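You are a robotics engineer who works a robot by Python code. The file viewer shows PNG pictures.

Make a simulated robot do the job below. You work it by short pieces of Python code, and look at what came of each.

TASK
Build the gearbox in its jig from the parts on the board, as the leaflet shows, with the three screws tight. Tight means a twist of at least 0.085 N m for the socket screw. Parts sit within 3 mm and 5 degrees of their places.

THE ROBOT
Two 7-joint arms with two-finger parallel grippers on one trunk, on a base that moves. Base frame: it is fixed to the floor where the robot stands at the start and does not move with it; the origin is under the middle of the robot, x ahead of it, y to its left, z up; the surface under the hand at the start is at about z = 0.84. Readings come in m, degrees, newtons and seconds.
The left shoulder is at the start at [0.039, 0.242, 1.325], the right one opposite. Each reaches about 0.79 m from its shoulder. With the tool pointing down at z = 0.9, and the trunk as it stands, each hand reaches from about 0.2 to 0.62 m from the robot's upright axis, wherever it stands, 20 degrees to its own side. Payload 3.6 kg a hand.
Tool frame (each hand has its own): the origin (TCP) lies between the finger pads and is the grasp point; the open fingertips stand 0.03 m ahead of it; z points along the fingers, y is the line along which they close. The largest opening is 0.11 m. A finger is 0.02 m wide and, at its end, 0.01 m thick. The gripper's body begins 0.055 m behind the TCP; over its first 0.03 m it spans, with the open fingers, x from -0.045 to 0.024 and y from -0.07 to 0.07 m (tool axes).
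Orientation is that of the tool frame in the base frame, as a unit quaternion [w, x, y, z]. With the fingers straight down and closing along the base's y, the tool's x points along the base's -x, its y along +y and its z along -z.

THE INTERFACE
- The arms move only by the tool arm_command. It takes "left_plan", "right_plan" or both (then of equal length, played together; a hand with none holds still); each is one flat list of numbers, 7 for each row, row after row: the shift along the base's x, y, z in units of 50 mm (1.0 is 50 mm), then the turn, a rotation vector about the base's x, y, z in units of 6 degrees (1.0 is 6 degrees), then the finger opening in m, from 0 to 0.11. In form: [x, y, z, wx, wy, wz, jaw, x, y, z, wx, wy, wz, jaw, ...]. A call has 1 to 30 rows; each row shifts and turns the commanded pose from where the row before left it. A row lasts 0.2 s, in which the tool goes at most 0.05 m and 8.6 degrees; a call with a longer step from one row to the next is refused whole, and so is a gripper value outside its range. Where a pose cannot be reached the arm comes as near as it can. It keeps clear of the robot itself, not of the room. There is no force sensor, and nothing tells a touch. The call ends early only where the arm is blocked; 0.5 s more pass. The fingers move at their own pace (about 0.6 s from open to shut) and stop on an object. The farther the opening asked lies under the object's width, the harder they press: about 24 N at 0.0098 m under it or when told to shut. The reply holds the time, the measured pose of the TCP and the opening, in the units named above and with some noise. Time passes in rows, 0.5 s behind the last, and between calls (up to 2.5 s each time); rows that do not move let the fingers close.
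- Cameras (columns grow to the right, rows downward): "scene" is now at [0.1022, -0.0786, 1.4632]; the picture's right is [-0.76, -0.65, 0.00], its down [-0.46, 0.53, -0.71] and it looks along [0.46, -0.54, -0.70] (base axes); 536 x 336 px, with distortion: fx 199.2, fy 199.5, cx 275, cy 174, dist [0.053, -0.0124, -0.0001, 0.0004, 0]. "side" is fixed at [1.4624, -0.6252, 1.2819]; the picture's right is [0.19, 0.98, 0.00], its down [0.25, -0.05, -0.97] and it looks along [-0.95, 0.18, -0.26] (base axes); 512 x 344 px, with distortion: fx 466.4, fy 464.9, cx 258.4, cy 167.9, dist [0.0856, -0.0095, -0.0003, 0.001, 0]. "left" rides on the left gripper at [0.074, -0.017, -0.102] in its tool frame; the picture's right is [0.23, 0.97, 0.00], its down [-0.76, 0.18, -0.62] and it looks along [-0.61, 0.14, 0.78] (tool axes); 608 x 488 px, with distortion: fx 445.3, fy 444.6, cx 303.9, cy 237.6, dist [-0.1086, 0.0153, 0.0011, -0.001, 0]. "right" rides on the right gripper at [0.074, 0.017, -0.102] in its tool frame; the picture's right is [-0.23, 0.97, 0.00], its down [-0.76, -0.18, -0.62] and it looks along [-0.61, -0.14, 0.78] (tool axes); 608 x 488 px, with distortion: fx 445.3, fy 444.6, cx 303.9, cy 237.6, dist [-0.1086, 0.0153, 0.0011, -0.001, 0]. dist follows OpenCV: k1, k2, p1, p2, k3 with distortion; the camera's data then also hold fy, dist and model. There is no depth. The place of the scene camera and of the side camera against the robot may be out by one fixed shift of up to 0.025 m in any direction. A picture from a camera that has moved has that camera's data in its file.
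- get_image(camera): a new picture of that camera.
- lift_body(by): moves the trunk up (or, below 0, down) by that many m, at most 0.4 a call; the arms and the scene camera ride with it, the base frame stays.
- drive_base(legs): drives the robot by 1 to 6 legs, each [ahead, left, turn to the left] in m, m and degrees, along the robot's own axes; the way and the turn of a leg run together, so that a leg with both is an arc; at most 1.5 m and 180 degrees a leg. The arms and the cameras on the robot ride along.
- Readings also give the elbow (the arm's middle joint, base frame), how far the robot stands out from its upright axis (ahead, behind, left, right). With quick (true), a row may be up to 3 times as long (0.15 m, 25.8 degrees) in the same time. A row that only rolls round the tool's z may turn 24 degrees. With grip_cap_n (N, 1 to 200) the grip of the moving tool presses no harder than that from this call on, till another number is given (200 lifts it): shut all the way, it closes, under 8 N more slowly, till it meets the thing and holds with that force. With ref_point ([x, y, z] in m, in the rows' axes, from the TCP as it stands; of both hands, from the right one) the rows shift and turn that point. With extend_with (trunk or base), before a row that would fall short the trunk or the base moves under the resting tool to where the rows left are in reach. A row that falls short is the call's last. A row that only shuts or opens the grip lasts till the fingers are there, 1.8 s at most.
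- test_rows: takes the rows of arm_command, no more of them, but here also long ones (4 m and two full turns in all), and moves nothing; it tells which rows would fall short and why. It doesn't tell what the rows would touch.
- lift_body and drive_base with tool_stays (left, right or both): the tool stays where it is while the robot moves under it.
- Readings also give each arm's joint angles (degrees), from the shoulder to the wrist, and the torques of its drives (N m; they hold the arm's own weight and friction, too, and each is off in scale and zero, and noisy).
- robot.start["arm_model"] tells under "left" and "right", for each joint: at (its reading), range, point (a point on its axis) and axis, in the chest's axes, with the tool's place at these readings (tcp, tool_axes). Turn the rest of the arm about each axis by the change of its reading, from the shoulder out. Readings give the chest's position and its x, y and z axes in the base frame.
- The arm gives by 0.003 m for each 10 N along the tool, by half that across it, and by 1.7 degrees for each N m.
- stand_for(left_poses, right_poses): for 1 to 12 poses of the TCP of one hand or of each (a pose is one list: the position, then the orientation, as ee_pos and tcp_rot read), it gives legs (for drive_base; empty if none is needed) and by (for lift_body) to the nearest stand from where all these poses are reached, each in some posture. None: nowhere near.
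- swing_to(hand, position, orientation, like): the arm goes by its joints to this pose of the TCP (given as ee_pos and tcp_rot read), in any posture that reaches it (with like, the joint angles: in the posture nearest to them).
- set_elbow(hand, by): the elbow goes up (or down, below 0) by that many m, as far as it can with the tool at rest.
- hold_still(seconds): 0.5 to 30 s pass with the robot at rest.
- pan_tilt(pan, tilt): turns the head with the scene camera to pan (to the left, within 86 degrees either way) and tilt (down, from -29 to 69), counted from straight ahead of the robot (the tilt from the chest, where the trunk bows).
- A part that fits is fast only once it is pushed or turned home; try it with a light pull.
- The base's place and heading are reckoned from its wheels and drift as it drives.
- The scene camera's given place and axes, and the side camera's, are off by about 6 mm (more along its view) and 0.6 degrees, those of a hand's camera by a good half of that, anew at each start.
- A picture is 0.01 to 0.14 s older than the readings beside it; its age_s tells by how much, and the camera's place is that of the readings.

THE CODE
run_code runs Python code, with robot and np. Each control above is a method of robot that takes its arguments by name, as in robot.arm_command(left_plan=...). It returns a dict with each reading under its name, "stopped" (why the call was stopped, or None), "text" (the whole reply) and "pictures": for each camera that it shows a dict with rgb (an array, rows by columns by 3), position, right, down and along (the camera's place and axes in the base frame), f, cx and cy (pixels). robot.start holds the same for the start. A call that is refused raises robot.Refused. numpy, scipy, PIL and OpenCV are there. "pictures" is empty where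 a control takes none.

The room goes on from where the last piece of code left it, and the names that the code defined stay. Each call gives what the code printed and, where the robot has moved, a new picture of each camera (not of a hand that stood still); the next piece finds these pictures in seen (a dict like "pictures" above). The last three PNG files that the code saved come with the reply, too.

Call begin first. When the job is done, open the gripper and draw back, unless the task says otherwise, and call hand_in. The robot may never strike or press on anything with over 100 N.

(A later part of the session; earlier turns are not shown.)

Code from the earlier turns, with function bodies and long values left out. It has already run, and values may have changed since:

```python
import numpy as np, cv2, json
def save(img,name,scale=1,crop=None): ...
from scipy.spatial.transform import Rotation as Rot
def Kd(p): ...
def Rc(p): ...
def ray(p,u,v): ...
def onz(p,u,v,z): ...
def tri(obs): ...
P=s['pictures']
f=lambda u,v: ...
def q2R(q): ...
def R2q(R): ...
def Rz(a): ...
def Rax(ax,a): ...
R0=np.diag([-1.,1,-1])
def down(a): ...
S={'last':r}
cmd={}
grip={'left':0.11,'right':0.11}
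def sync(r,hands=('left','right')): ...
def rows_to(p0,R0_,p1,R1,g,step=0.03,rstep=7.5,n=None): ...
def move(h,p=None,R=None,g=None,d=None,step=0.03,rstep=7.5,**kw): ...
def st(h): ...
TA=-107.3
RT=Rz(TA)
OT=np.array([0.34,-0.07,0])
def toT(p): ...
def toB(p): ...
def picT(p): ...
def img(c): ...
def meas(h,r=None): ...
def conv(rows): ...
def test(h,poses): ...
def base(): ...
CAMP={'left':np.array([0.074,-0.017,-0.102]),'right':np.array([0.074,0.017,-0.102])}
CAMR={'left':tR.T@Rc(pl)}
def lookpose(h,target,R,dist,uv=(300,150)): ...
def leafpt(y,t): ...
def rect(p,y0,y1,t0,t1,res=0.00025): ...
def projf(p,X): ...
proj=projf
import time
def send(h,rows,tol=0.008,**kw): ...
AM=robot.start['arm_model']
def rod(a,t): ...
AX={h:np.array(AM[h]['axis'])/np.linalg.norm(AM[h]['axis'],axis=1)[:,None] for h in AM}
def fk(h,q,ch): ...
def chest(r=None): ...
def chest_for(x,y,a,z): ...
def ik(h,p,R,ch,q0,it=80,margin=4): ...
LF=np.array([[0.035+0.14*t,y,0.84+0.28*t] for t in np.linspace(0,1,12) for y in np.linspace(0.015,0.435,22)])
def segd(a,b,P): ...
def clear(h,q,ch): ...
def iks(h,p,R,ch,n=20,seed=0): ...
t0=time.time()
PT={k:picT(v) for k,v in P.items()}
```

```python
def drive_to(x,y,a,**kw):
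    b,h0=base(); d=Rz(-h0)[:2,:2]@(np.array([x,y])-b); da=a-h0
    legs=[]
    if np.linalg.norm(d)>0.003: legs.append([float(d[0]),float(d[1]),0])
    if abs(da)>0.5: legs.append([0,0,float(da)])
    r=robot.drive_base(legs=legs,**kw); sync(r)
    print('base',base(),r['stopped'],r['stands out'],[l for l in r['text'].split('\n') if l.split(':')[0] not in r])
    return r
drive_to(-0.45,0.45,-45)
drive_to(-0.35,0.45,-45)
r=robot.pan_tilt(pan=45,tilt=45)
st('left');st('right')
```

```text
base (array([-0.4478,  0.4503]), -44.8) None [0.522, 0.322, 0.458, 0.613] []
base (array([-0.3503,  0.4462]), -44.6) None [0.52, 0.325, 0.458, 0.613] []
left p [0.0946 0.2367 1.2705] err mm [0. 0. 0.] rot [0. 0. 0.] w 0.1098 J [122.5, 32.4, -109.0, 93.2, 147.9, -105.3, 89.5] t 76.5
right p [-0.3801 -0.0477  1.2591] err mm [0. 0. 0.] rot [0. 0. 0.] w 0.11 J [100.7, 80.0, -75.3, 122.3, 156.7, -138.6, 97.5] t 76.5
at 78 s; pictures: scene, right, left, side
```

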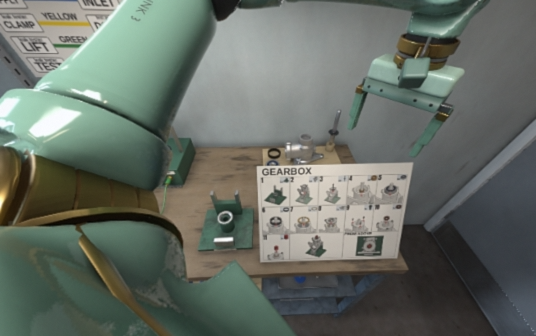

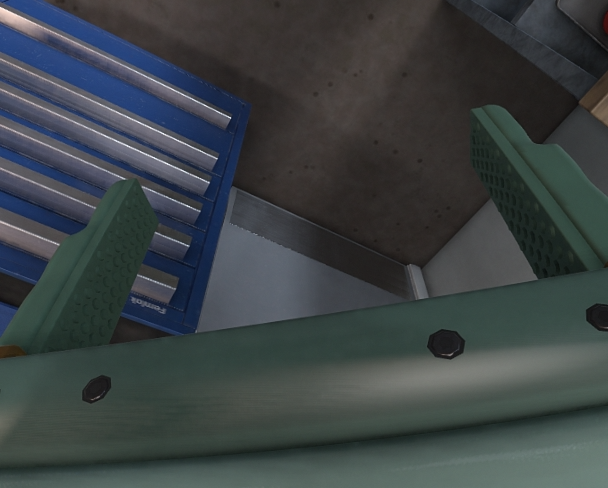

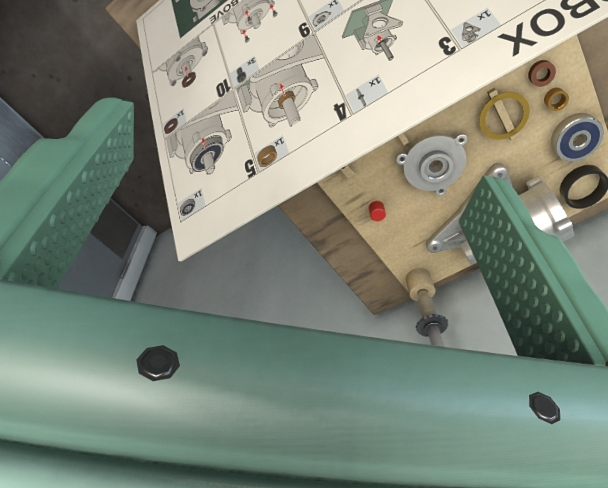

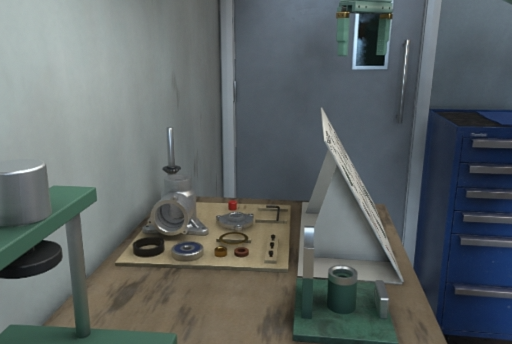

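```python
DB=[]
def snap(h='left',tag=''):
    p=img(h); p['cmd']=(cmd[h][0].copy(),cmd[h][1].copy()); p['meas']=meas(h); p['q']=list(S['last'][h+'_joint angles']); p['chest']=chest(); p['h']=h; p['tag']=tag; p['w']=S['last'][h+'_grip_width']; p['id']=len(DB)
    DB.append(p); return p
J0=np.array([0.13,0.53,0.90])
move('left',[0.15,0.52,1.25],down(-45))
poses=[]
for yaw in (-45,0,45,90,-90,-135):
    R=Rz(yaw)@Rax([0,1,0],8)@R0
    pp=lookpose('left',J0,R,0.30); poses.append((pp,R)); 
    q,ok=ik('left',pp,R,chest(),S['last']['left_joint angles'])
    print(yaw,pp,ok,np.round(q),round(clear('left',q,chest()),3),test('left',[(pp+[0,0,0.1],R),(pp,R)]))
```

```text
-45 [0.0952 0.5478 1.0713] True [ 123.   94. -136.  135.  115. -104.   74.] 0.086 every row is in reach
0 [0.0928 0.5179 1.0713] True [ 121.   90. -135.  133.  115.  -94.  115.] 0.04 every row is in reach
45 [0.1122 0.4952 1.0713] True [ 120.   89. -134.  130.  111.  -85.  155.] -0.002 every row is in reach
90 [0.1421 0.4928 1.0713] True [-29. 142. -16. 128. 118. -17. 168.] 0.033 every row is in reach
-90 [0.1179 0.5672 1.0713] True [ 126.   98. -138.  134.  111. -110.   30.] 0.085 every row is in reach
-135 [0.1478 0.5648 1.0713] True [ 127.   99. -138.  132.  104. -106.  -19.] 0.044 every row is in reach
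at 81 s; pictures: scene, left, side
```

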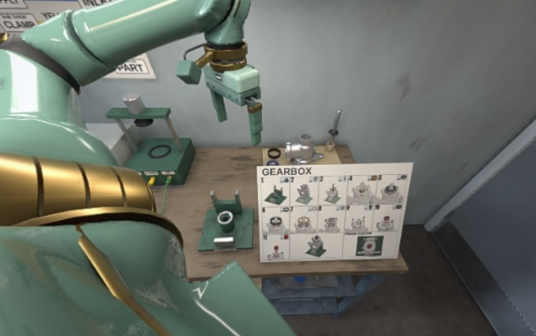

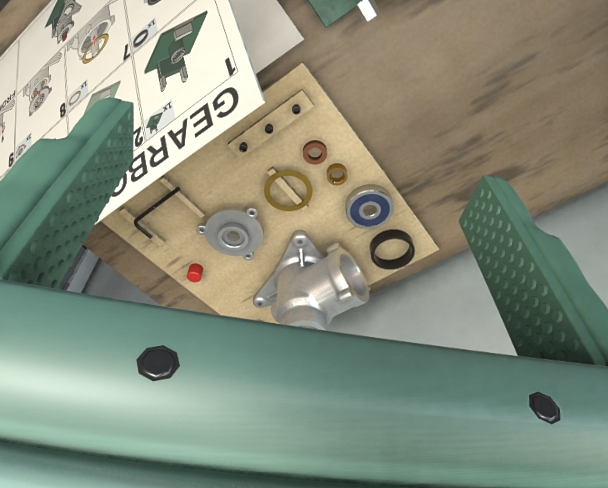

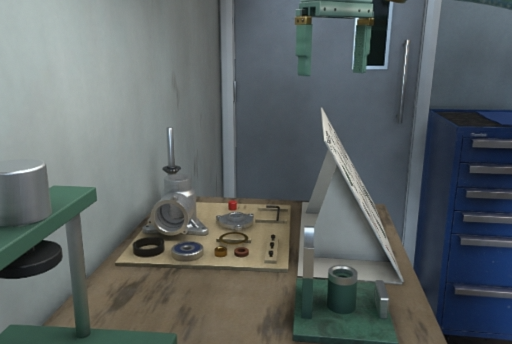

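```python
p0=snap()
print(tri([(p0,263,103),(picT(seen['side']),324,140.5),(picT(seen['scene']),257,167)]))
def mosaic(ps,crop=None,scale=1,cols=3,flip=False):
    L=[]
    for p in ps:
        a=p['rgb'] if isinstance(p,dict) else p
        if crop is not None: a=a[crop[1]:crop[3],crop[0]:crop[2]]
        if flip: a=a[::-1,::-1]
        L.append(cv2.resize(a,None,fx=scale,fy=scale,interpolation=cv2.INTER_CUBIC))
    while len(L)%cols: L.append(np.zeros_like(L[0]))
    return np.vstack([np.hstack(L[i:i+cols]) for i in range(0,len(L),cols)])
move('left',[0.09,0.55,1.2],poses[0][1])
JV=[]
for i in (1,0,4,5):
    pp,R=poses[i]; move('left',pp,R); robot.hold_still(seconds=0.5); JV.append(snap(tag='jig')); st('left')
save(mosaic(JV,(100,0,500,310),2,2),'a.png')
```

```text
(array([0.1634, 0.4829, 1.1185]), [array([-7.7, 20.2]), array([6.2, 6.3]), array([-2.7, -2.6])])
left p [0.0949 0.5176 1.0719] err mm [ 2.1 -0.3  0.6] rot [-0.16  0.1   0.02] w 0.1098 J [116.6, 90.2, -130.4, 132.9, 114.7, -93.4, 115.1] t 84.5
left p [0.0981 0.5485 1.0718] err mm [3.  0.7 0.5] rot [-0.31  0.13 -0.08] w 0.1098 J [113.2, 93.6, -126.5, 134.3, 115.3, -102.8, 73.2] t 86.5
left p [0.1214 0.5673 1.071 ] err mm [ 3.5  0.  -0.3] rot [-0.15  0.28 -0.21] w 0.1098 J [110.2, 96.0, -123.1, 134.0, 111.0, -106.6, 28.0] t 88.6
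left p [0.15   0.564  1.0716] err mm [ 2.2 -0.8  0.3] rot [ 0.32  0.18 -0.21] w 0.1098 J [107.9, 96.0, -120.6, 131.8, 103.8, -102.2, -20.6] t 90.8
at 91 s; pictures: scene, left, side, a.png
```

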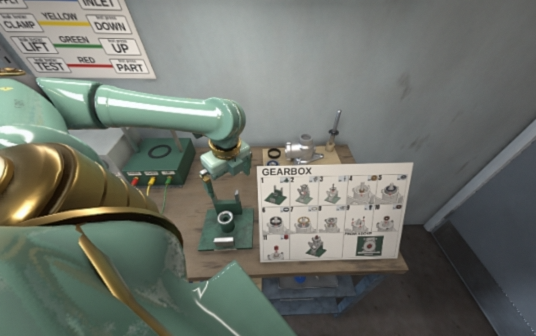

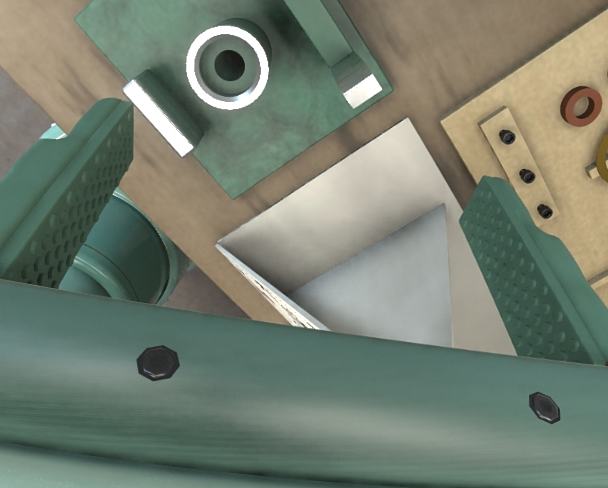

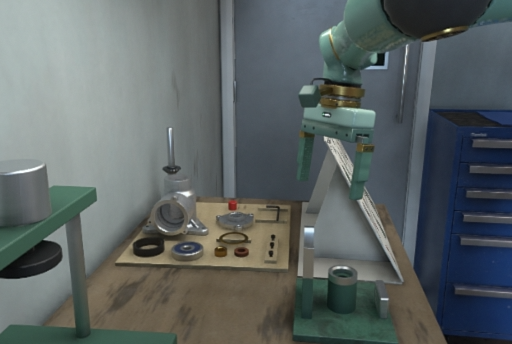

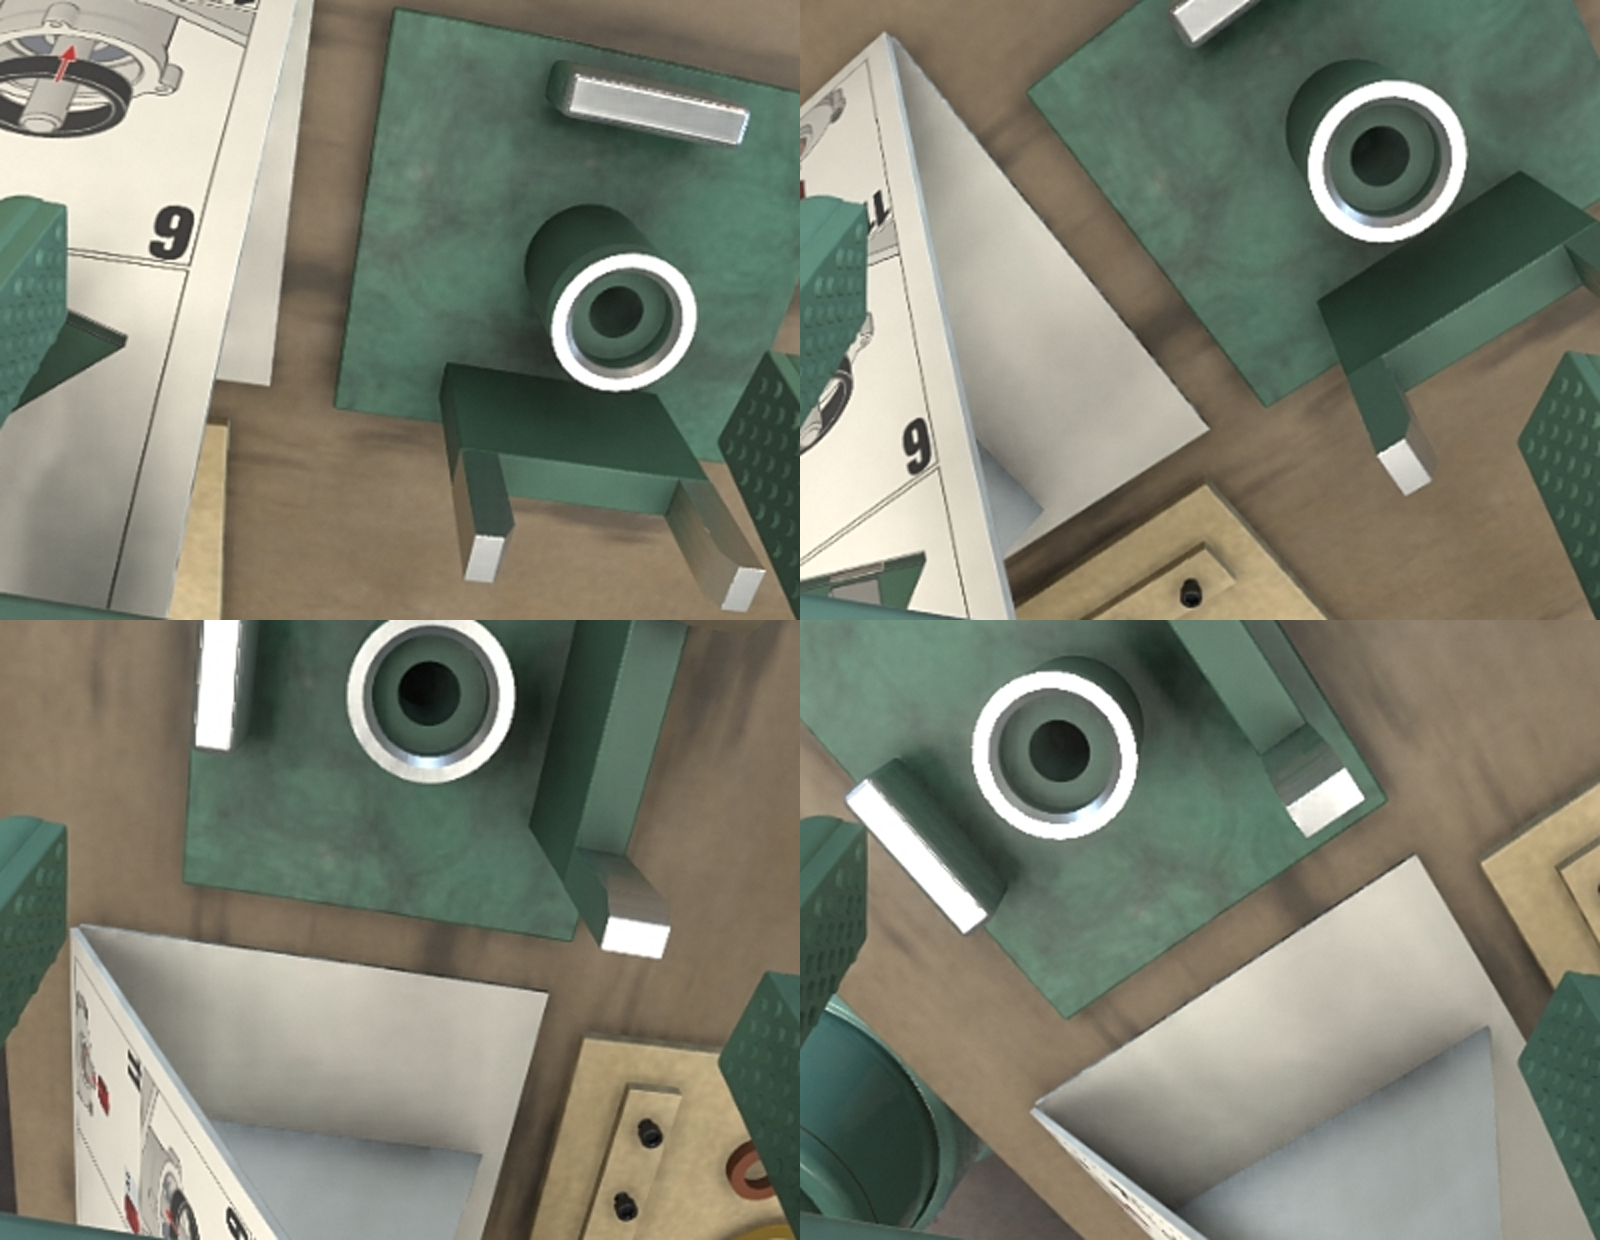

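```python
def M(i,x,y): return (JV[i],100+(x%800+0.5)/2-0.5,(y%620+0.5)/2-0.5)
pts=dict(
 plateNR=[M(0,394,8),M(1,1028,92),M(2,184,881),M(3,1067,1018)],
 plateFR=[M(0,335,407),M(1,1268,406),M(2,573,940),M(3,1387,800)],
 leafbaseF=[M(0,270,385),M(1,1210,429),M(2,547,994),M(3,1416,856),(p0,304,38)],
 leafbaseN=[M(1,885,33),M(2,77,926),M(3,1033,1107)],
 boardNL=[M(0,227,424),M(1,1207,483),M(2,583,1039),M(3,1482,863),(p0,302,63.5)],
 cup=[M(0,624,321),M(1,1387,161),M(2,431,697),M(3,1055,754)],
 screw3=[M(1,1190,595),M(2,651,1135),(JV[3],507.5,138),(p0,297,109)],
 prongR=[M(0,484,558),M(1,1404,467),M(2,636,937),M(3,1324,803)])
for k,v in pts.items(): print(k,*tri(v))
print(onz(p0,263,103,1.12))
```

```text
plateNR [0.0498 0.5082 0.8416] [array([-2.6,  4. ]), array([-2.5, -0.5]), array([-0.8, -0.2]), array([-2.6, -1.7])]
plateFR [0.2065 0.5176 0.8431] [array([-1.7,  2.8]), array([-1.8, -0.1]), array([-1.1, -0.1]), array([-2.6, -2.4])]
leafbaseF [0.2037 0.4907 0.8386] [array([0.6, 2.6]), array([-1.4, -1.5]), array([-1.9, -0.7]), array([-6.1, -0.5]), array([0.3, 5.9])]
leafbaseN [0.0058 0.4751 0.8299] [array([-0.4,  1.1]), array([-0.8,  0.5]), array([-0.6, -1.2])]
boardNL [0.2251 0.4751 0.8412] [array([0.2, 2.9]), array([-2. , -1.1]), array([-1.4, -0.9]), array([-5.8, -0.5]), array([0.5, 4.6])]
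cup [0.1232 0.6018 0.907 ] [array([-3.5,  3.9]), array([-2.4, -0.2]), array([-1.8, -1.3]), array([-3.7, -2.2])]
screw3 [0.2601 0.447  0.8673] [array([1.4, 0.2]), array([-1.8,  0.8]), array([-6.9, -0.1]), array([0.9, 4.6])]
prongR [0.1831 0.5632 0.9711] [array([-3.3,  4.2]), array([-1.9,  0.1]), array([-2.3, -0.5]), array([-4.6, -3.8])]
[0.1555 0.4938 1.12  ]
at 91 s; pictures: none, as the robot has not moved
```

```python
move('left',[0.10,0.68,1.15],down(-90))
sd0=P['side']['rgb'].astype(float)
def sidediff(name='b.png',ref=None):
    a=img('side')['rgb'].astype(float); ref=sd0 if ref is None else ref
    d=np.abs(cv2.GaussianBlur(a*ref[200:].mean()/a[200:].mean()-ref,(3,3),0)).max(2)
    save(np.clip(d*6,0,255).astype(np.uint8),name,1.5)
sidediff()
def reframe(pc,pn,da):
    # point with current T coords pc gets coords pn; axes turn by da (deg)
    global TA,RT,OT
    cb={h:(toB(cmd[h][0]),RT@cmd[h][1]) for h in cmd}
    b=toB([pc[0],pc[1],0]); TA+=da; RT=Rz(TA); OT=b-RT@np.array([pn[0],pn[1],0])
    for h in cb: cmd[h]=(toT(cb[h][0]),RT.T@cb[h][1])
    print('frame',TA,OT,'base',base())
reframe([0.1232,0.6018],[0.13,0.54],4.0)
st('left')
p=img('scene')
print('tester',onz(p,180,187,0.84),onz(p,194,155,0.84), 'table',onz(p,190,279,0.84),onz(p,408,269,0.84))
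```

```text
frame -103.3 [ 0.3823 -0.1158  0.    ] base (array([-0.3535,  0.4179]), -48.6)
left p [0.1133 0.6186 1.1521] err mm [ 1.  -1.   2.1] rot [ 0.1   0.12 -0.06] w 0.1098 J [105.7, 127.6, -95.0, 138.4, 131.8, -123.7, 8.8] t 93.1
tester [0.3509 0.7493 0.84  ] [0.5587 0.7373 0.84  ] table [-0.0118  0.6235  0.84  ] [-0.0242 -0.0205  0.84  ]
at 93 s; pictures: scene, left, side, b.png
```

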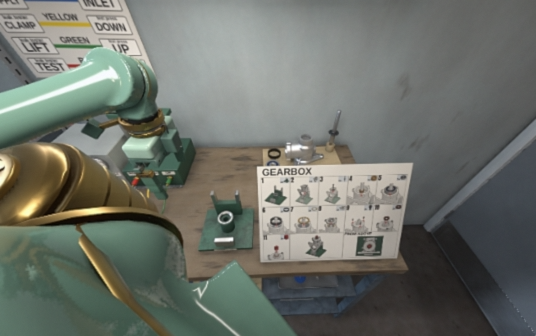

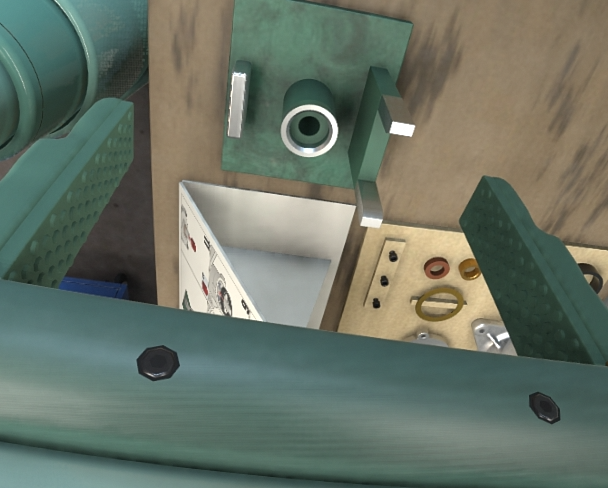

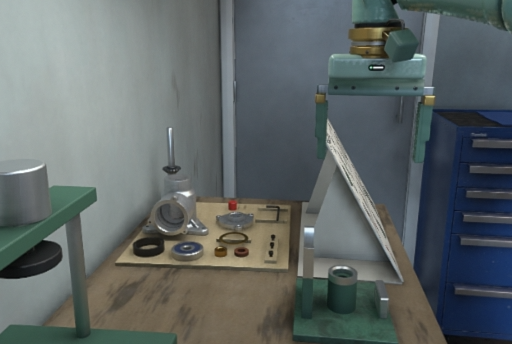

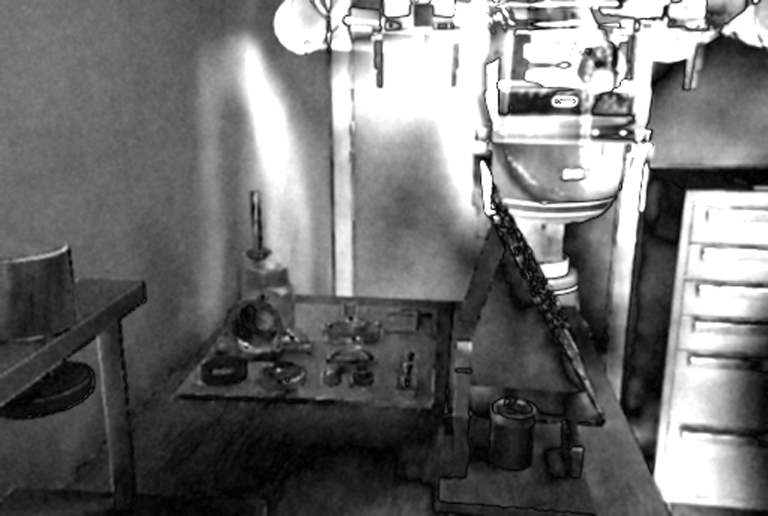

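```python
LF=np.array([[0.012+0.16*t,y,0.84+0.285*t] for t in np.linspace(0,1,16) for y in np.linspace(0.005,0.428,26)])
TS=np.array([[x,y,z] for x in np.linspace(0.35,0.58,6) for y in np.linspace(0.74,0.95,5) for z in (0.91,)]+[[x,y,z] for x in np.linspace(0.40,0.53,5) for y in np.linspace(0.74,0.95,6) for z in (1.0,1.06,1.12)])
WALL=np.array([[0.62,y,z] for y in np.linspace(-0.2,1.0,41) for z in np.linspace(0.85,1.5,22)])
OBS=np.vstack([LF,TS,WALL])
def clear(h,q,ch,w=None,OB=None):
    O=OBS if OB is None else OB
    p,R,pts,_=fk(h,q,ch); w=(grip[h] if w is None else w)/2+0.008
    return min(segd(pts[1],pts[3],O)-0.06,segd(pts[3],pts[4],O)-0.055,segd(pts[4],pts[5],O)-0.05,segd(pts[5],p-R[:,2]*0.08,O)-0.045,
      segd(p+R@[-0.01,-0.045,-0.08],p+R@[-0.01,0.045,-0.08],O)-0.04, np.linalg.norm(O-(p+R@(CAMP[h]+[0.008,0,-0.015])),axis=1).min()-0.03,
      segd(p+R@[0,w,-0.06],p+R@[0,w,0.025],O)-0.013,segd(p+R@[0,-w,-0.06],p+R@[0,-w,0.025],O)-0.013)
def sim(h,poses,q=None,start=None,ch=None,w=None):
    q=np.array(S['last'][h+'_joint angles']) if q is None else q; p0,Ra=start or cmd[h]; ch=ch or chest(); c=9; allok=True
    for p,R in poses:
        rv=Rot.from_matrix(R@Ra.T).as_rotvec(); n=max(1,int(np.ceil(max(np.linalg.norm(p-p0)/0.03,np.linalg.norm(rv)/0.2))))
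        for k in range(1,n+1):
            q,ok=ik(h,p0+(p-p0)*k/n,Rot.from_rotvec(rv*k/n).as_matrix()@Ra,ch,q,30,margin=2); allok&=ok; c=min(c,clear(h,q,ch,w))
        p0,Ra=np.array(p),R
    return allok,round(c,3),np.round(q)
def go(h,p=None,R=None,d=None,minc=0.025,**kw):
    p=cmd[h][0] if p is None else np.array(p,float)
    if d is not None: p=p+np.array(d)
    R=cmd[h][1] if R is None else R
    ok,c,q=sim(h,[(p,R)]); t=test(h,[(p,R)])
    if 'every row is in reach' not in t or c<minc:
        print('NOT GOING',p,ok,c,q,t); raise RuntimeError('plan')
    return move(h,p,R,**kw)
def settle():
    S['last']=robot.hold_still(seconds=0.5)
CV=[]
tg=np.array([0.15,0.57,0.85])
for yaw,pit,rol,dist,uv in [(-90,8,0,0.36,(300,130)),(-120,20,0,0.36,(300,80)),(-150,10,0,0.35,(300,60)),(-180,8,0,0.35,(300,130)),(-160,0,-10,0.36,(250,120)),(-120,-5,0,0.37,(350,200)),(-90,-5,12,0.36,(300,170)),(-60,15,-10,0.35,(330,120)),(-30,0,0,0.36,(280,180)),(0,15,0,0.35,(270,120)),(30,10,0,0.36,(250,130)),(0,-8,-15,0.37,(300,170)),(-45,25,0,0.35,(300,100)),(-75,5,0,0.42,(300,200))]:
    R=Rz(yaw)@Rax([1,0,0],rol)@Rax([0,1,0],pit)@R0; pp=lookpose('left',tg,R,dist,uv)
    try: go('left',pp,R)
    except RuntimeError as e:
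        if str(e)!='plan': raise
        continue
    settle(); CV.append(snap(tag='cal')); st('left')
save(mosaic(CV,(0,0,608,340),0.66,4),'a.png')
```

```text
left p [0.1382 0.6116 1.0846] err mm [ 3.  -0.6  1.9] rot [-0.18  0.22 -0.04] w 0.1098 J [107.5, 119.0, -113.8, 132.8, 112.7, -115.5, 12.6] t 94.8
left p [0.1268 0.5352 1.089 ] err mm [ 4.8 -0.8  1.1] rot [-0.11  0.27 -0.06] w 0.1098 J [104.6, 96.3, -118.3, 140.1, 110.0, -122.0, 16.1] t 96.7
left p [0.1369 0.5638 1.0843] err mm [ 2.8 -1.2  0.4] rot [ 0.1   0.21 -0.03] w 0.1098 J [111.4, 114.5, -119.6, 139.4, 101.9, -110.5, -38.2] t 98.6
left p [0.1916 0.5825 1.0716] err mm [ 2.3 -1.4 -1.5] rot [0.11 0.01 0.04] w 0.1098 J [118.4, 117.8, -121.6, 126.6, 101.4, -104.5, -86.0] t 100.5
left p [0.2432 0.5351 1.0686] err mm [ 0.8 -0.9  0.8] rot [ 0.41  0.02 -0.03] w 0.1098 J [112.9, 90.6, -124.7, 104.9, 117.5, -104.3, -63.4] t 102.4
left p [0.1615 0.72   1.0429] err mm [ 2.5  1.3 -0.5] rot [ 0.11  0.32 -0.08] w 0.1098 J [110.4, 135.4, -112.8, 113.4, 112.1, -104.0, -57.9] t 104.8
left p [0.0889 0.6876 1.0425] err mm [ 1.1 -1.5  0.6] rot [ 0.17 -0.03 -0.26] w 0.1098 J [90.1, 146.5, -116.9, 137.7, 83.0, -67.9, -26.7] t 106.8
left p [0.1559 0.5722 1.0766] err mm [ 1.3 -0.1 -1.6] rot [ 0.05  0.11 -0.14] w 0.1098 J [65.6, 101.8, -81.6, 117.2, 130.0, -103.7, 34.0] t 109.0
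NOT GOING [0.0504 0.6197 1.0559] False 0.09 [  66.  127. -100.  142.   97.  -69.   54.] left hand would fall short: row 2 (row 2: joint 4 at its end (1 is at the shoulder); short by 0.015 m and 5.0 degrees; the last pose is in reach with the trunk moved by 0.05 m; with extend_with the robot looks for a place from which the rows are in reach)
left p [0.1431 0.5794 1.0795] err mm [ 2.6 -0.4  1.5] rot [-0.29  0.19  0.06] w 0.1098 J [63.1, 109.3, -82.0, 120.9, 128.2, -89.7, 83.6] t 111.8
left p [0.1037 0.5693 1.0833] err mm [ 1.8 -0.   0. ] rot [-0.1   0.06  0.21] w 0.1098 J [61.2, 117.1, -82.5, 134.3, 117.7, -75.6, 114.5] t 113.7
NOT GOING [0.0146 0.6011 1.0509] False 0.08 [  74.  140. -117.  142.   95.  -44.   54.] left hand would fall short: row 1, 2 (row 1: joint 4 at its end (1 is at the shoulder); short by 0.013 m and 5.0 degrees; the last pose is in reach with the trunk moved by 0.1 m; with extend_with the robot looks for a place from which the rows are in reach)
NOT GOING [0.178  0.5286 1.0744] True 0.003 [  61.   87.  -72.  109.  138. -124.   68.] every row is in reach
left p [0.0869 0.6873 1.1106] err mm [ 2.3 -1.   0.5] rot [0.23 0.22 0.03] w 0.1098 J [80.6, 138.4, -94.2, 138.5, 113.5, -95.7, 3.4] t 117.6
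at 118 s; pictures: scene, left, side, a.png
```

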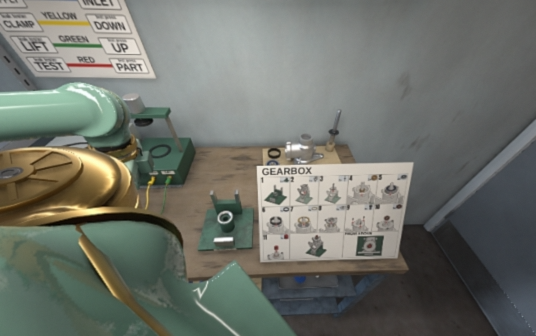

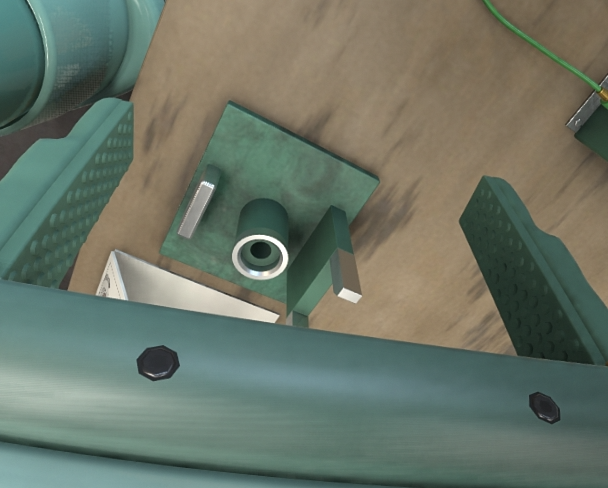

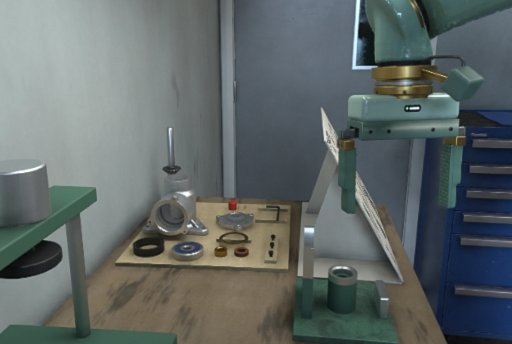

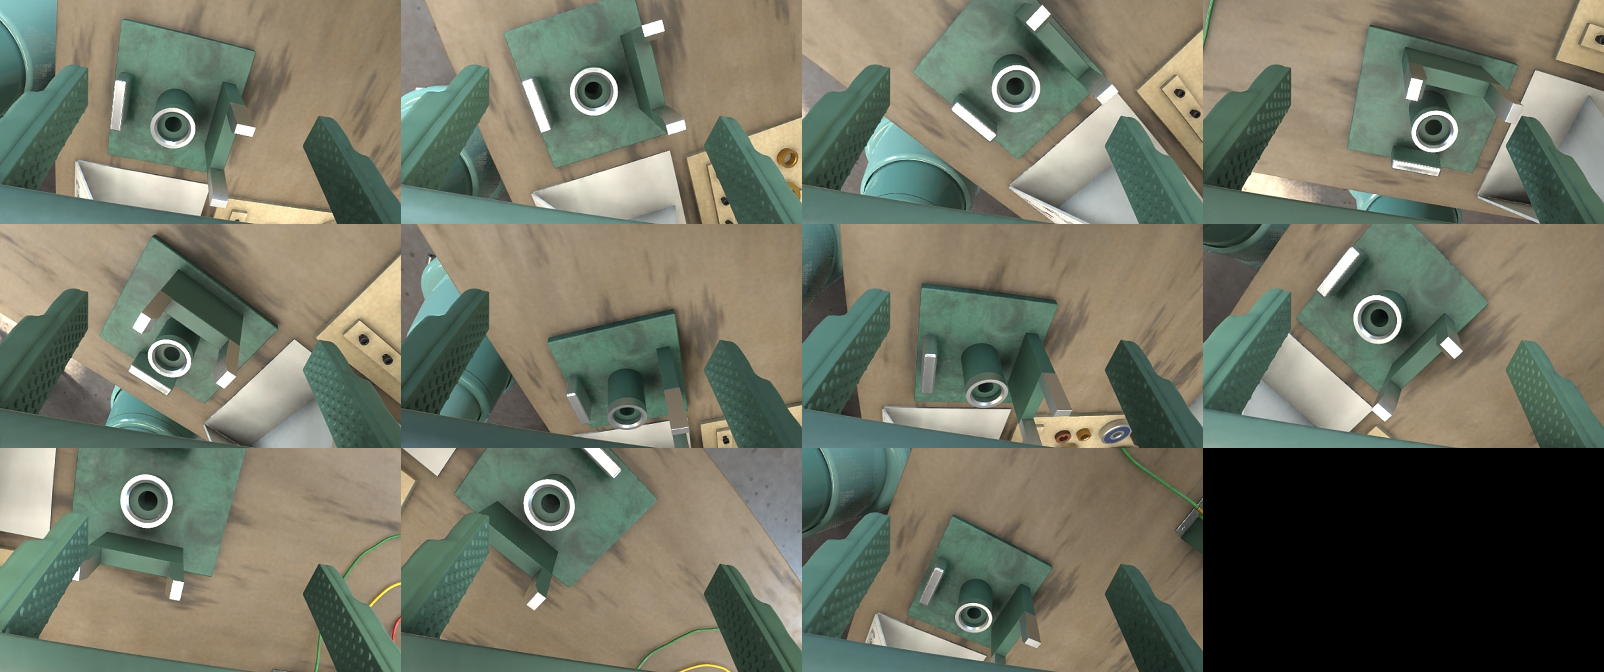

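```python
def retarget(p,RTo,OTo):
    A=RT.T@RTo; t=RT.T@(OTo-OT)
    p['position']=A@p['position']+t
    for k in('right','down','along'): p[k]=A@p[k]
    for k in('cmd','meas','chest'): p[k]=(A@p[k][0]+t,A@p[k][1])
for p in JV+[p0]: retarget(p,Rz(-107.3),np.array([0.34,-0.07,0]))
V=CV+JV
def ortho(p,x0,x1,y0,y1,z,res=0.0005,src=None,interp=cv2.INTER_CUBIC):
    xs=np.arange(x1,x0,-res); ys=np.arange(y1,y0,-res); X,Y=np.meshgrid(xs,ys,indexing='ij')
    Pn=np.stack([X,Y,np.full_like(X,z)],-1).reshape(-1,3)
    uv=proj(p,Pn); c=(Pn-p['position'])@Rc(p); uv[(c[:,2]<0.01)|(np.hypot(c[:,0],c[:,1])>1.3*c[:,2])]=-50
    uv=uv.reshape(X.shape+(2,)).astype(np.float32)
    return cv2.remap(p['rgb'] if src is None else src,uv[...,0],uv[...,1],interp)
mk=np.zeros((488,608),np.uint8); cv2.fillPoly(mk,[np.array([[0,0],[607,0],[607,280],[560,225],[490,170],[452,215],[508,345],[65,280],[140,165],[140,92],[95,92],[0,150]])],1)
MASK={'left':mk}
def hp(p):
    g=np.log(cv2.cvtColor(p['rgb'],cv2.COLOR_RGB2GRAY).astype(np.float32)+10)
    return cv2.GaussianBlur(g,(0,0),0.9)-cv2.GaussianBlur(g,(0,0),7)
def tracks(V,regions,res=0.0006,hw=20,sr=12,thr=0.72,step=0.018):
    TR=[]
    H=[hp(p) for p in V]
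    for (x0,x1,y0,y1,z) in regions:
        m=(hw+sr+1)*res; X1=x1+m;Y1=y1+m
        O=[ortho(p,x0-m,X1,y0-m,Y1,z,res,hh) for p,hh in zip(V,H)]
        Mk=[ortho(p,x0-m,X1,y0-m,Y1,z,res,MASK[p['h']]*(np.abs(hh)<0.25).astype(np.uint8),cv2.INTER_NEAREST) for p,hh in zip(V,H)]
        for x in np.arange(x0,x1+1e-6,step):
            for y in np.arange(y0,y1+1e-6,step):
                i=int(round((X1-x)/res)); j=int(round((Y1-y)/res))
                ok=[k for k in range(len(V)) if Mk[k][i-hw-3:i+hw+4,j-hw-3:j+hw+4].all()]
                if len(ok)<3: continue
                best=[]
                for ref in ok[:3]:
                    T_=O[ref][i-hw:i+hw+1,j-hw:j+hw+1]; ob=[]
                    for k in ok:
                        c=cv2.matchTemplate(O[k][i-hw-sr:i+hw+sr+1,j-hw-sr:j+hw+sr+1],T_,cv2.TM_CCOEFF_NORMED)
                        a,b=np.unravel_index(c.argmax(),c.shape)
                        if c[a,b]<thr or min(a,b)==0 or max(a,b)>=min(c.shape)-1: continue
                        g=np.array([c[a+1,b]-c[a-1,b],c[a,b+1]-c[a,b-1]])/2; xy=(c[a+1,b+1]+c[a-1,b-1]-c[a+1,b-1]-c[a-1,b+1])/4
                        Hs=np.array([[c[a+1,b]+c[a-1,b]-2*c[a,b],xy],[xy,c[a,b+1]+c[a,b-1]-2*c[a,b]]])
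                        if np.linalg.eigvalsh(-Hs)[0]<0.008: continue
                        dd=-np.linalg.solve(Hs,g)
                        if np.abs(dd).max()>1: continue
                        ob.append((k,proj(V[k],[X1-(i+a-sr+dd[0])*res,Y1-(j+b-sr+dd[1])*res,z])[0]))
                    if len(ob)>len(best): best=ob
                if len(best)>=3: TR.append((np.array([x,y,z]),best))
    return TR
TR=tracks(V,[(0.07,0.2,0.465,0.62,0.848),(0.24,0.42,0.44,0.72,0.84),(0.01,0.22,0.65,0.76,0.84),(0.015,0.035,0.45,0.64,0.84)])
print(len(TR),np.bincount([k for t in TR for k,_ in t[1]],minlength=len(V)))
save(np.hstack([ortho(V[i],-0.02,0.42,0.38,0.78,0.848,0.0008) for i in (0,3,10)]),'a.png')
```

```text
197 [ 92  85  50  62  47  95  99  84 115  83 114  46  52  57  29]
at 118 s; pictures: a.png
```

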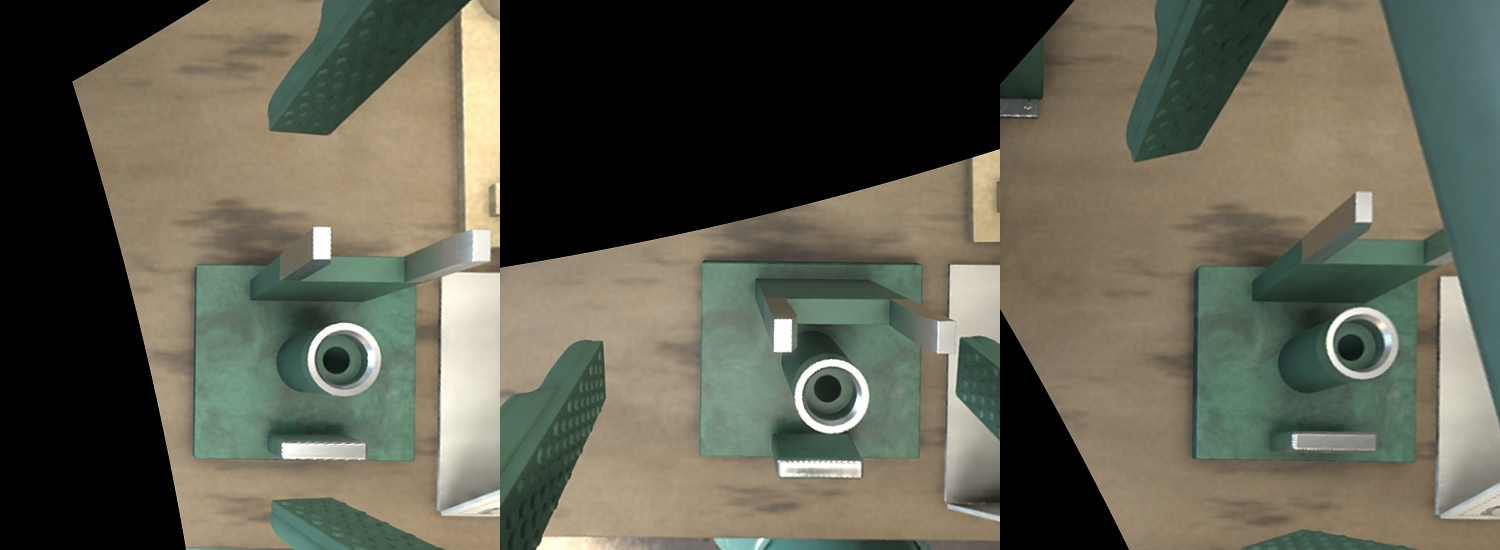

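```python
from scipy.sparse import lil_matrix
def rv2R(v): return Rot.from_rotvec(v).as_matrix()
def mkcam(p,pos,R):
    q=dict(p); q['position']=pos; q['right'],q['down'],q['along']=R[:,0],R[:,1],R[:,2]; return q
def orth(R):
    U,_,Vt=np.linalg.svd(R); return U@Vt
NOMR={h:orth(np.mean([p['meas'][1].T@Rc(p) for p in DB if p['h']==h] or [CAMR[h]],0)) for h in('left','right')}
NOMP={h:np.mean([p['meas'][1].T@(p['position']-p['meas'][0]) for p in DB if p['h']==h] or [CAMP[h]],0) for h in('left','right')}
print(NOMP['left'],NOMR['left'])
def BA(V,TR,ref='meas',sp=0.001,sr=0.003,h='left',zprior=True):
    nv=len(V); ti=np.array([i for i,t in enumerate(TR) for _ in t[1]]); vi=np.array([k for t in TR for k,_ in t[1]]); uv=np.array([u for t in TR for _,u in t[1]])
    X0=np.array([t[0] for t in TR]); keep=np.ones(len(ti),bool)
    x=np.r_[np.zeros(6+6*nv),X0.ravel()]
    def cams(x):
        out=[]
        for k,p in enumerate(V):
            d=x[6+6*k:12+6*k]; tp,tR=p[ref]; tp=tp+d[:3]; tR=rv2R(d[3:])@tR
            out.append(mkcam(p,tp+tR@(NOMP[h]+x[:3]),tR@rv2R(x[3:6])@NOMR[h]))
        return out
    def rep(x):
        C=cams(x); X=x[6+6*nv:].reshape(-1,3); e=np.zeros((len(ti),2))
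        for k in range(nv): m=vi==k; e[m]=proj(C[k],X[ti[m]])-uv[m]
        return e
    def res(x):
        e=rep(x)*keep[:,None]/0.3; n=np.linalg.norm(e,axis=1,keepdims=True); e=e/(1+(n/2)**2)**0.25
        d=x[6:6+6*nv].reshape(-1,6)/np.r_[[sp]*3,[sr]*3]
        return np.r_[e.ravel(),d.ravel(),x[:3]/0.005,x[3:6]/0.01,(x[6+6*nv:]-X0.ravel())/0.02]
    N=len(x); Sp=lil_matrix((2*len(ti)+N,N))
    for o,(t,k) in enumerate(zip(ti,vi)):
        for a in(0,1): Sp[2*o+a,:6]=1; Sp[2*o+a,6+6*k:12+6*k]=1; Sp[2*o+a,6+6*nv+3*t:9+6*nv+3*t]=1
    o=2*len(ti)
    for i,c in enumerate(list(range(6,6+6*nv))+list(range(6))+list(range(6+6*nv,N))): Sp[o+i,c]=1
    from scipy.optimize._numdiff import approx_derivative,group_columns
    import scipy.sparse.linalg as sl
    Sp=Sp.tocsr(); G=group_columns(Sp)
    for it in range(24):
        f=res(x); J=approx_derivative(res,x,method='2-point',abs_step=1e-7,sparsity=(Sp,G),f0=f); Hh=(J.T@J).tocsc()
        dx=sl.spsolve(Hh,-J.T@f); a=1
        while a>0.01 and (res(x+a*dx)**2).sum()>(f**2).sum(): a/=2
        x=x+a*dx
        if it in(10,16): keep=np.linalg.norm(rep(x),axis=1)<(2 if it==10 else 1)
    cov=np.linalg.inv(Hh.toarray())
    e=np.linalg.norm(rep(x),axis=1); print('inl',keep.mean(),'rms',np.sqrt((e[keep]**2).mean()),'ext mm',x[:3]*1000,'deg',np.degrees(x[3:6]),'sd',np.sqrt(np.diag(cov)[:3])*1000,np.degrees(np.sqrt(np.diag(cov)[3:6])))
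    d=x[6:6+6*nv].reshape(-1,6); print('pose resid sd mm',d[:,:3].std(0)*1000,'deg',np.degrees(d[:,3:].std(0)))
    return x,cams(x)
t0=time.time()
xm,Cm=BA(V,TR,'meas'); xc,Cc=BA(V,TR,'cmd',sp=0.002); print(time.time()-t0)
for k,p in enumerate(V): print(np.round(xm[6+6*k:9+6*k]*1000,1),np.round(np.degrees(xm[9+6*k:12+6*k]),2),'|',np.round(xc[6+6*k:9+6*k]*1000,1),np.round(np.degrees(xc[9+6*k:12+6*k]),2))
X=xm[6+6*len(V):].reshape(-1,3); z0=np.array([t[0][2] for t in TR]); print(np.median(X[z0<0.845,2]),np.median(X[z0>0.845,2]))
```

```text
[ 0.074  -0.0171 -0.1024] [[ 0.2281 -0.7616 -0.6066]
 [ 0.9736  0.1783  0.1423]
 [-0.0002 -0.6231  0.7822]]
inl 0.9972972972972973 rms 0.19902501148737728 ext mm [-5.1351 -2.2263  5.4569] deg [-0.3286 -0.2447  0.0478] sd [0.6925 0.4687 1.771 ] [0.0611 0.0593 0.1625]
pose resid sd mm [0.5265 0.4632 0.6089] deg [0.0498 0.0607 0.0654]
inl 0.9972972972972973 rms 0.19929550869454993 ext mm [-3.5531 -1.3056  3.1156] deg [-0.1691 -0.2461  0.1592] sd [1.0317 0.7506 2.2722] [0.0642 0.0598 0.2137]
pose resid sd mm [0.7412 1.248  0.8061] deg [0.1265 0.0838 0.0915]
7.169515609741211
[ 0.3  0.5 -0.1] [-0.04 -0.05 -0.14] | [1.  0.6 1.5] [-0.22 -0.05 -0.13]
[-0.9 -0.5 -0.6] [ 0.09 -0.03 -0.02] | [ 1.2 -0.9  0.1] [-0.04 -0.01 -0.06]
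[-0.2  0.3 -0.3] [ 0.05  0.04 -0.06] | [ 0.1  0.4 -0.2] [-0.01  0.1  -0.05]
[0.4 0.8 1. ] [0.03 0.08 0.04] | [ 0.9  1.3 -0.9] [-0.06  0.05  0.12]
[ 0.6 -0.3 -1. ] [-0.01  0.01  0.01] | [-0.1  0.2 -0.4] [ 0.21 -0.04  0.04]
[-1.   0.7  0.1] [ 0.01 -0.07  0.02] | [-0.9  3.9 -0.8] [0.   0.05 0.03]
[ 0.5  0.4 -0.5] [0.06 0.04 0.04] | [-0.6  0.2 -0.6] [ 0.15 -0.19 -0.14]
[ 0.5  0.1 -0.4] [-0.08  0.03  0.01] | [-0.1  0.2 -2.2] [ 0.04 -0.05 -0.1 ]
[ 0.4  0.5 -1. ] [ 0.02 -0.04 -0.  ] | [1.9 0.6 0.1] [-0.1   0.05  0.09]
[0.4 0.5 0.5] [ 0.03  0.05 -0.08] | [1.1 1.5 0.2] [0.03 0.12 0.17]
[-0.1  0.2  0.3] [ 0.07 -0.02 -0.01] | [-0.3  0.7  0.7] [ 0.28 -0.03  0.08]
[-0.2 -0.3 -0.3] [-0.08 -0.17 -0.05] | [ 0.4 -1.3 -0.2] [-0.08 -0.17  0.01]
[ 0.  -0.6  0.2] [ 0.05 -0.    0.11] | [ 1.  -0.9  0.1] [-0.12 -0.07  0.09]
[-0.3 -0.1  1.1] [0.04 0.01 0.08] | [ 0.5 -0.8  0.4] [-0.03  0.04 -0.07]
[ 0.9 -0.6  0.3] [-0.04 -0.06  0.09] | [ 0.7 -0.8  0.3] [ 0.08 -0.04 -0.06]
0.8407410432696606 0.8547952279650376
at 118 s; pictures: none, as the robot has not moved
```

```python
EXT={'left':(NOMP['left']+xm[:3],rv2R(xm[3:6])@NOMR['left']),'right':(CAMP['right'],orth(CAMR['right']))}
def jaw(h,g,**kw): 
    return send(h,[[0,0,0,0,0,0,g]],**kw)
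go('left',[0.2,0.62,1.1],down(-90))
FV=[]
for g in (0.11,0.07,0.03,0.01,0.0):
    jaw('left',g); settle(); FV.append(snap(tag='fing')); print(FV[-1]['w'])
jaw('left',0.11)
save(mosaic([FV[1],FV[2],FV[3],FV[4]],(120,80,440,340),2.5,2),'a.png')
```

```text
0.1098
0.07
0.0301
0.01
0.0
at 125 s; pictures: scene, left, side, a.png
```

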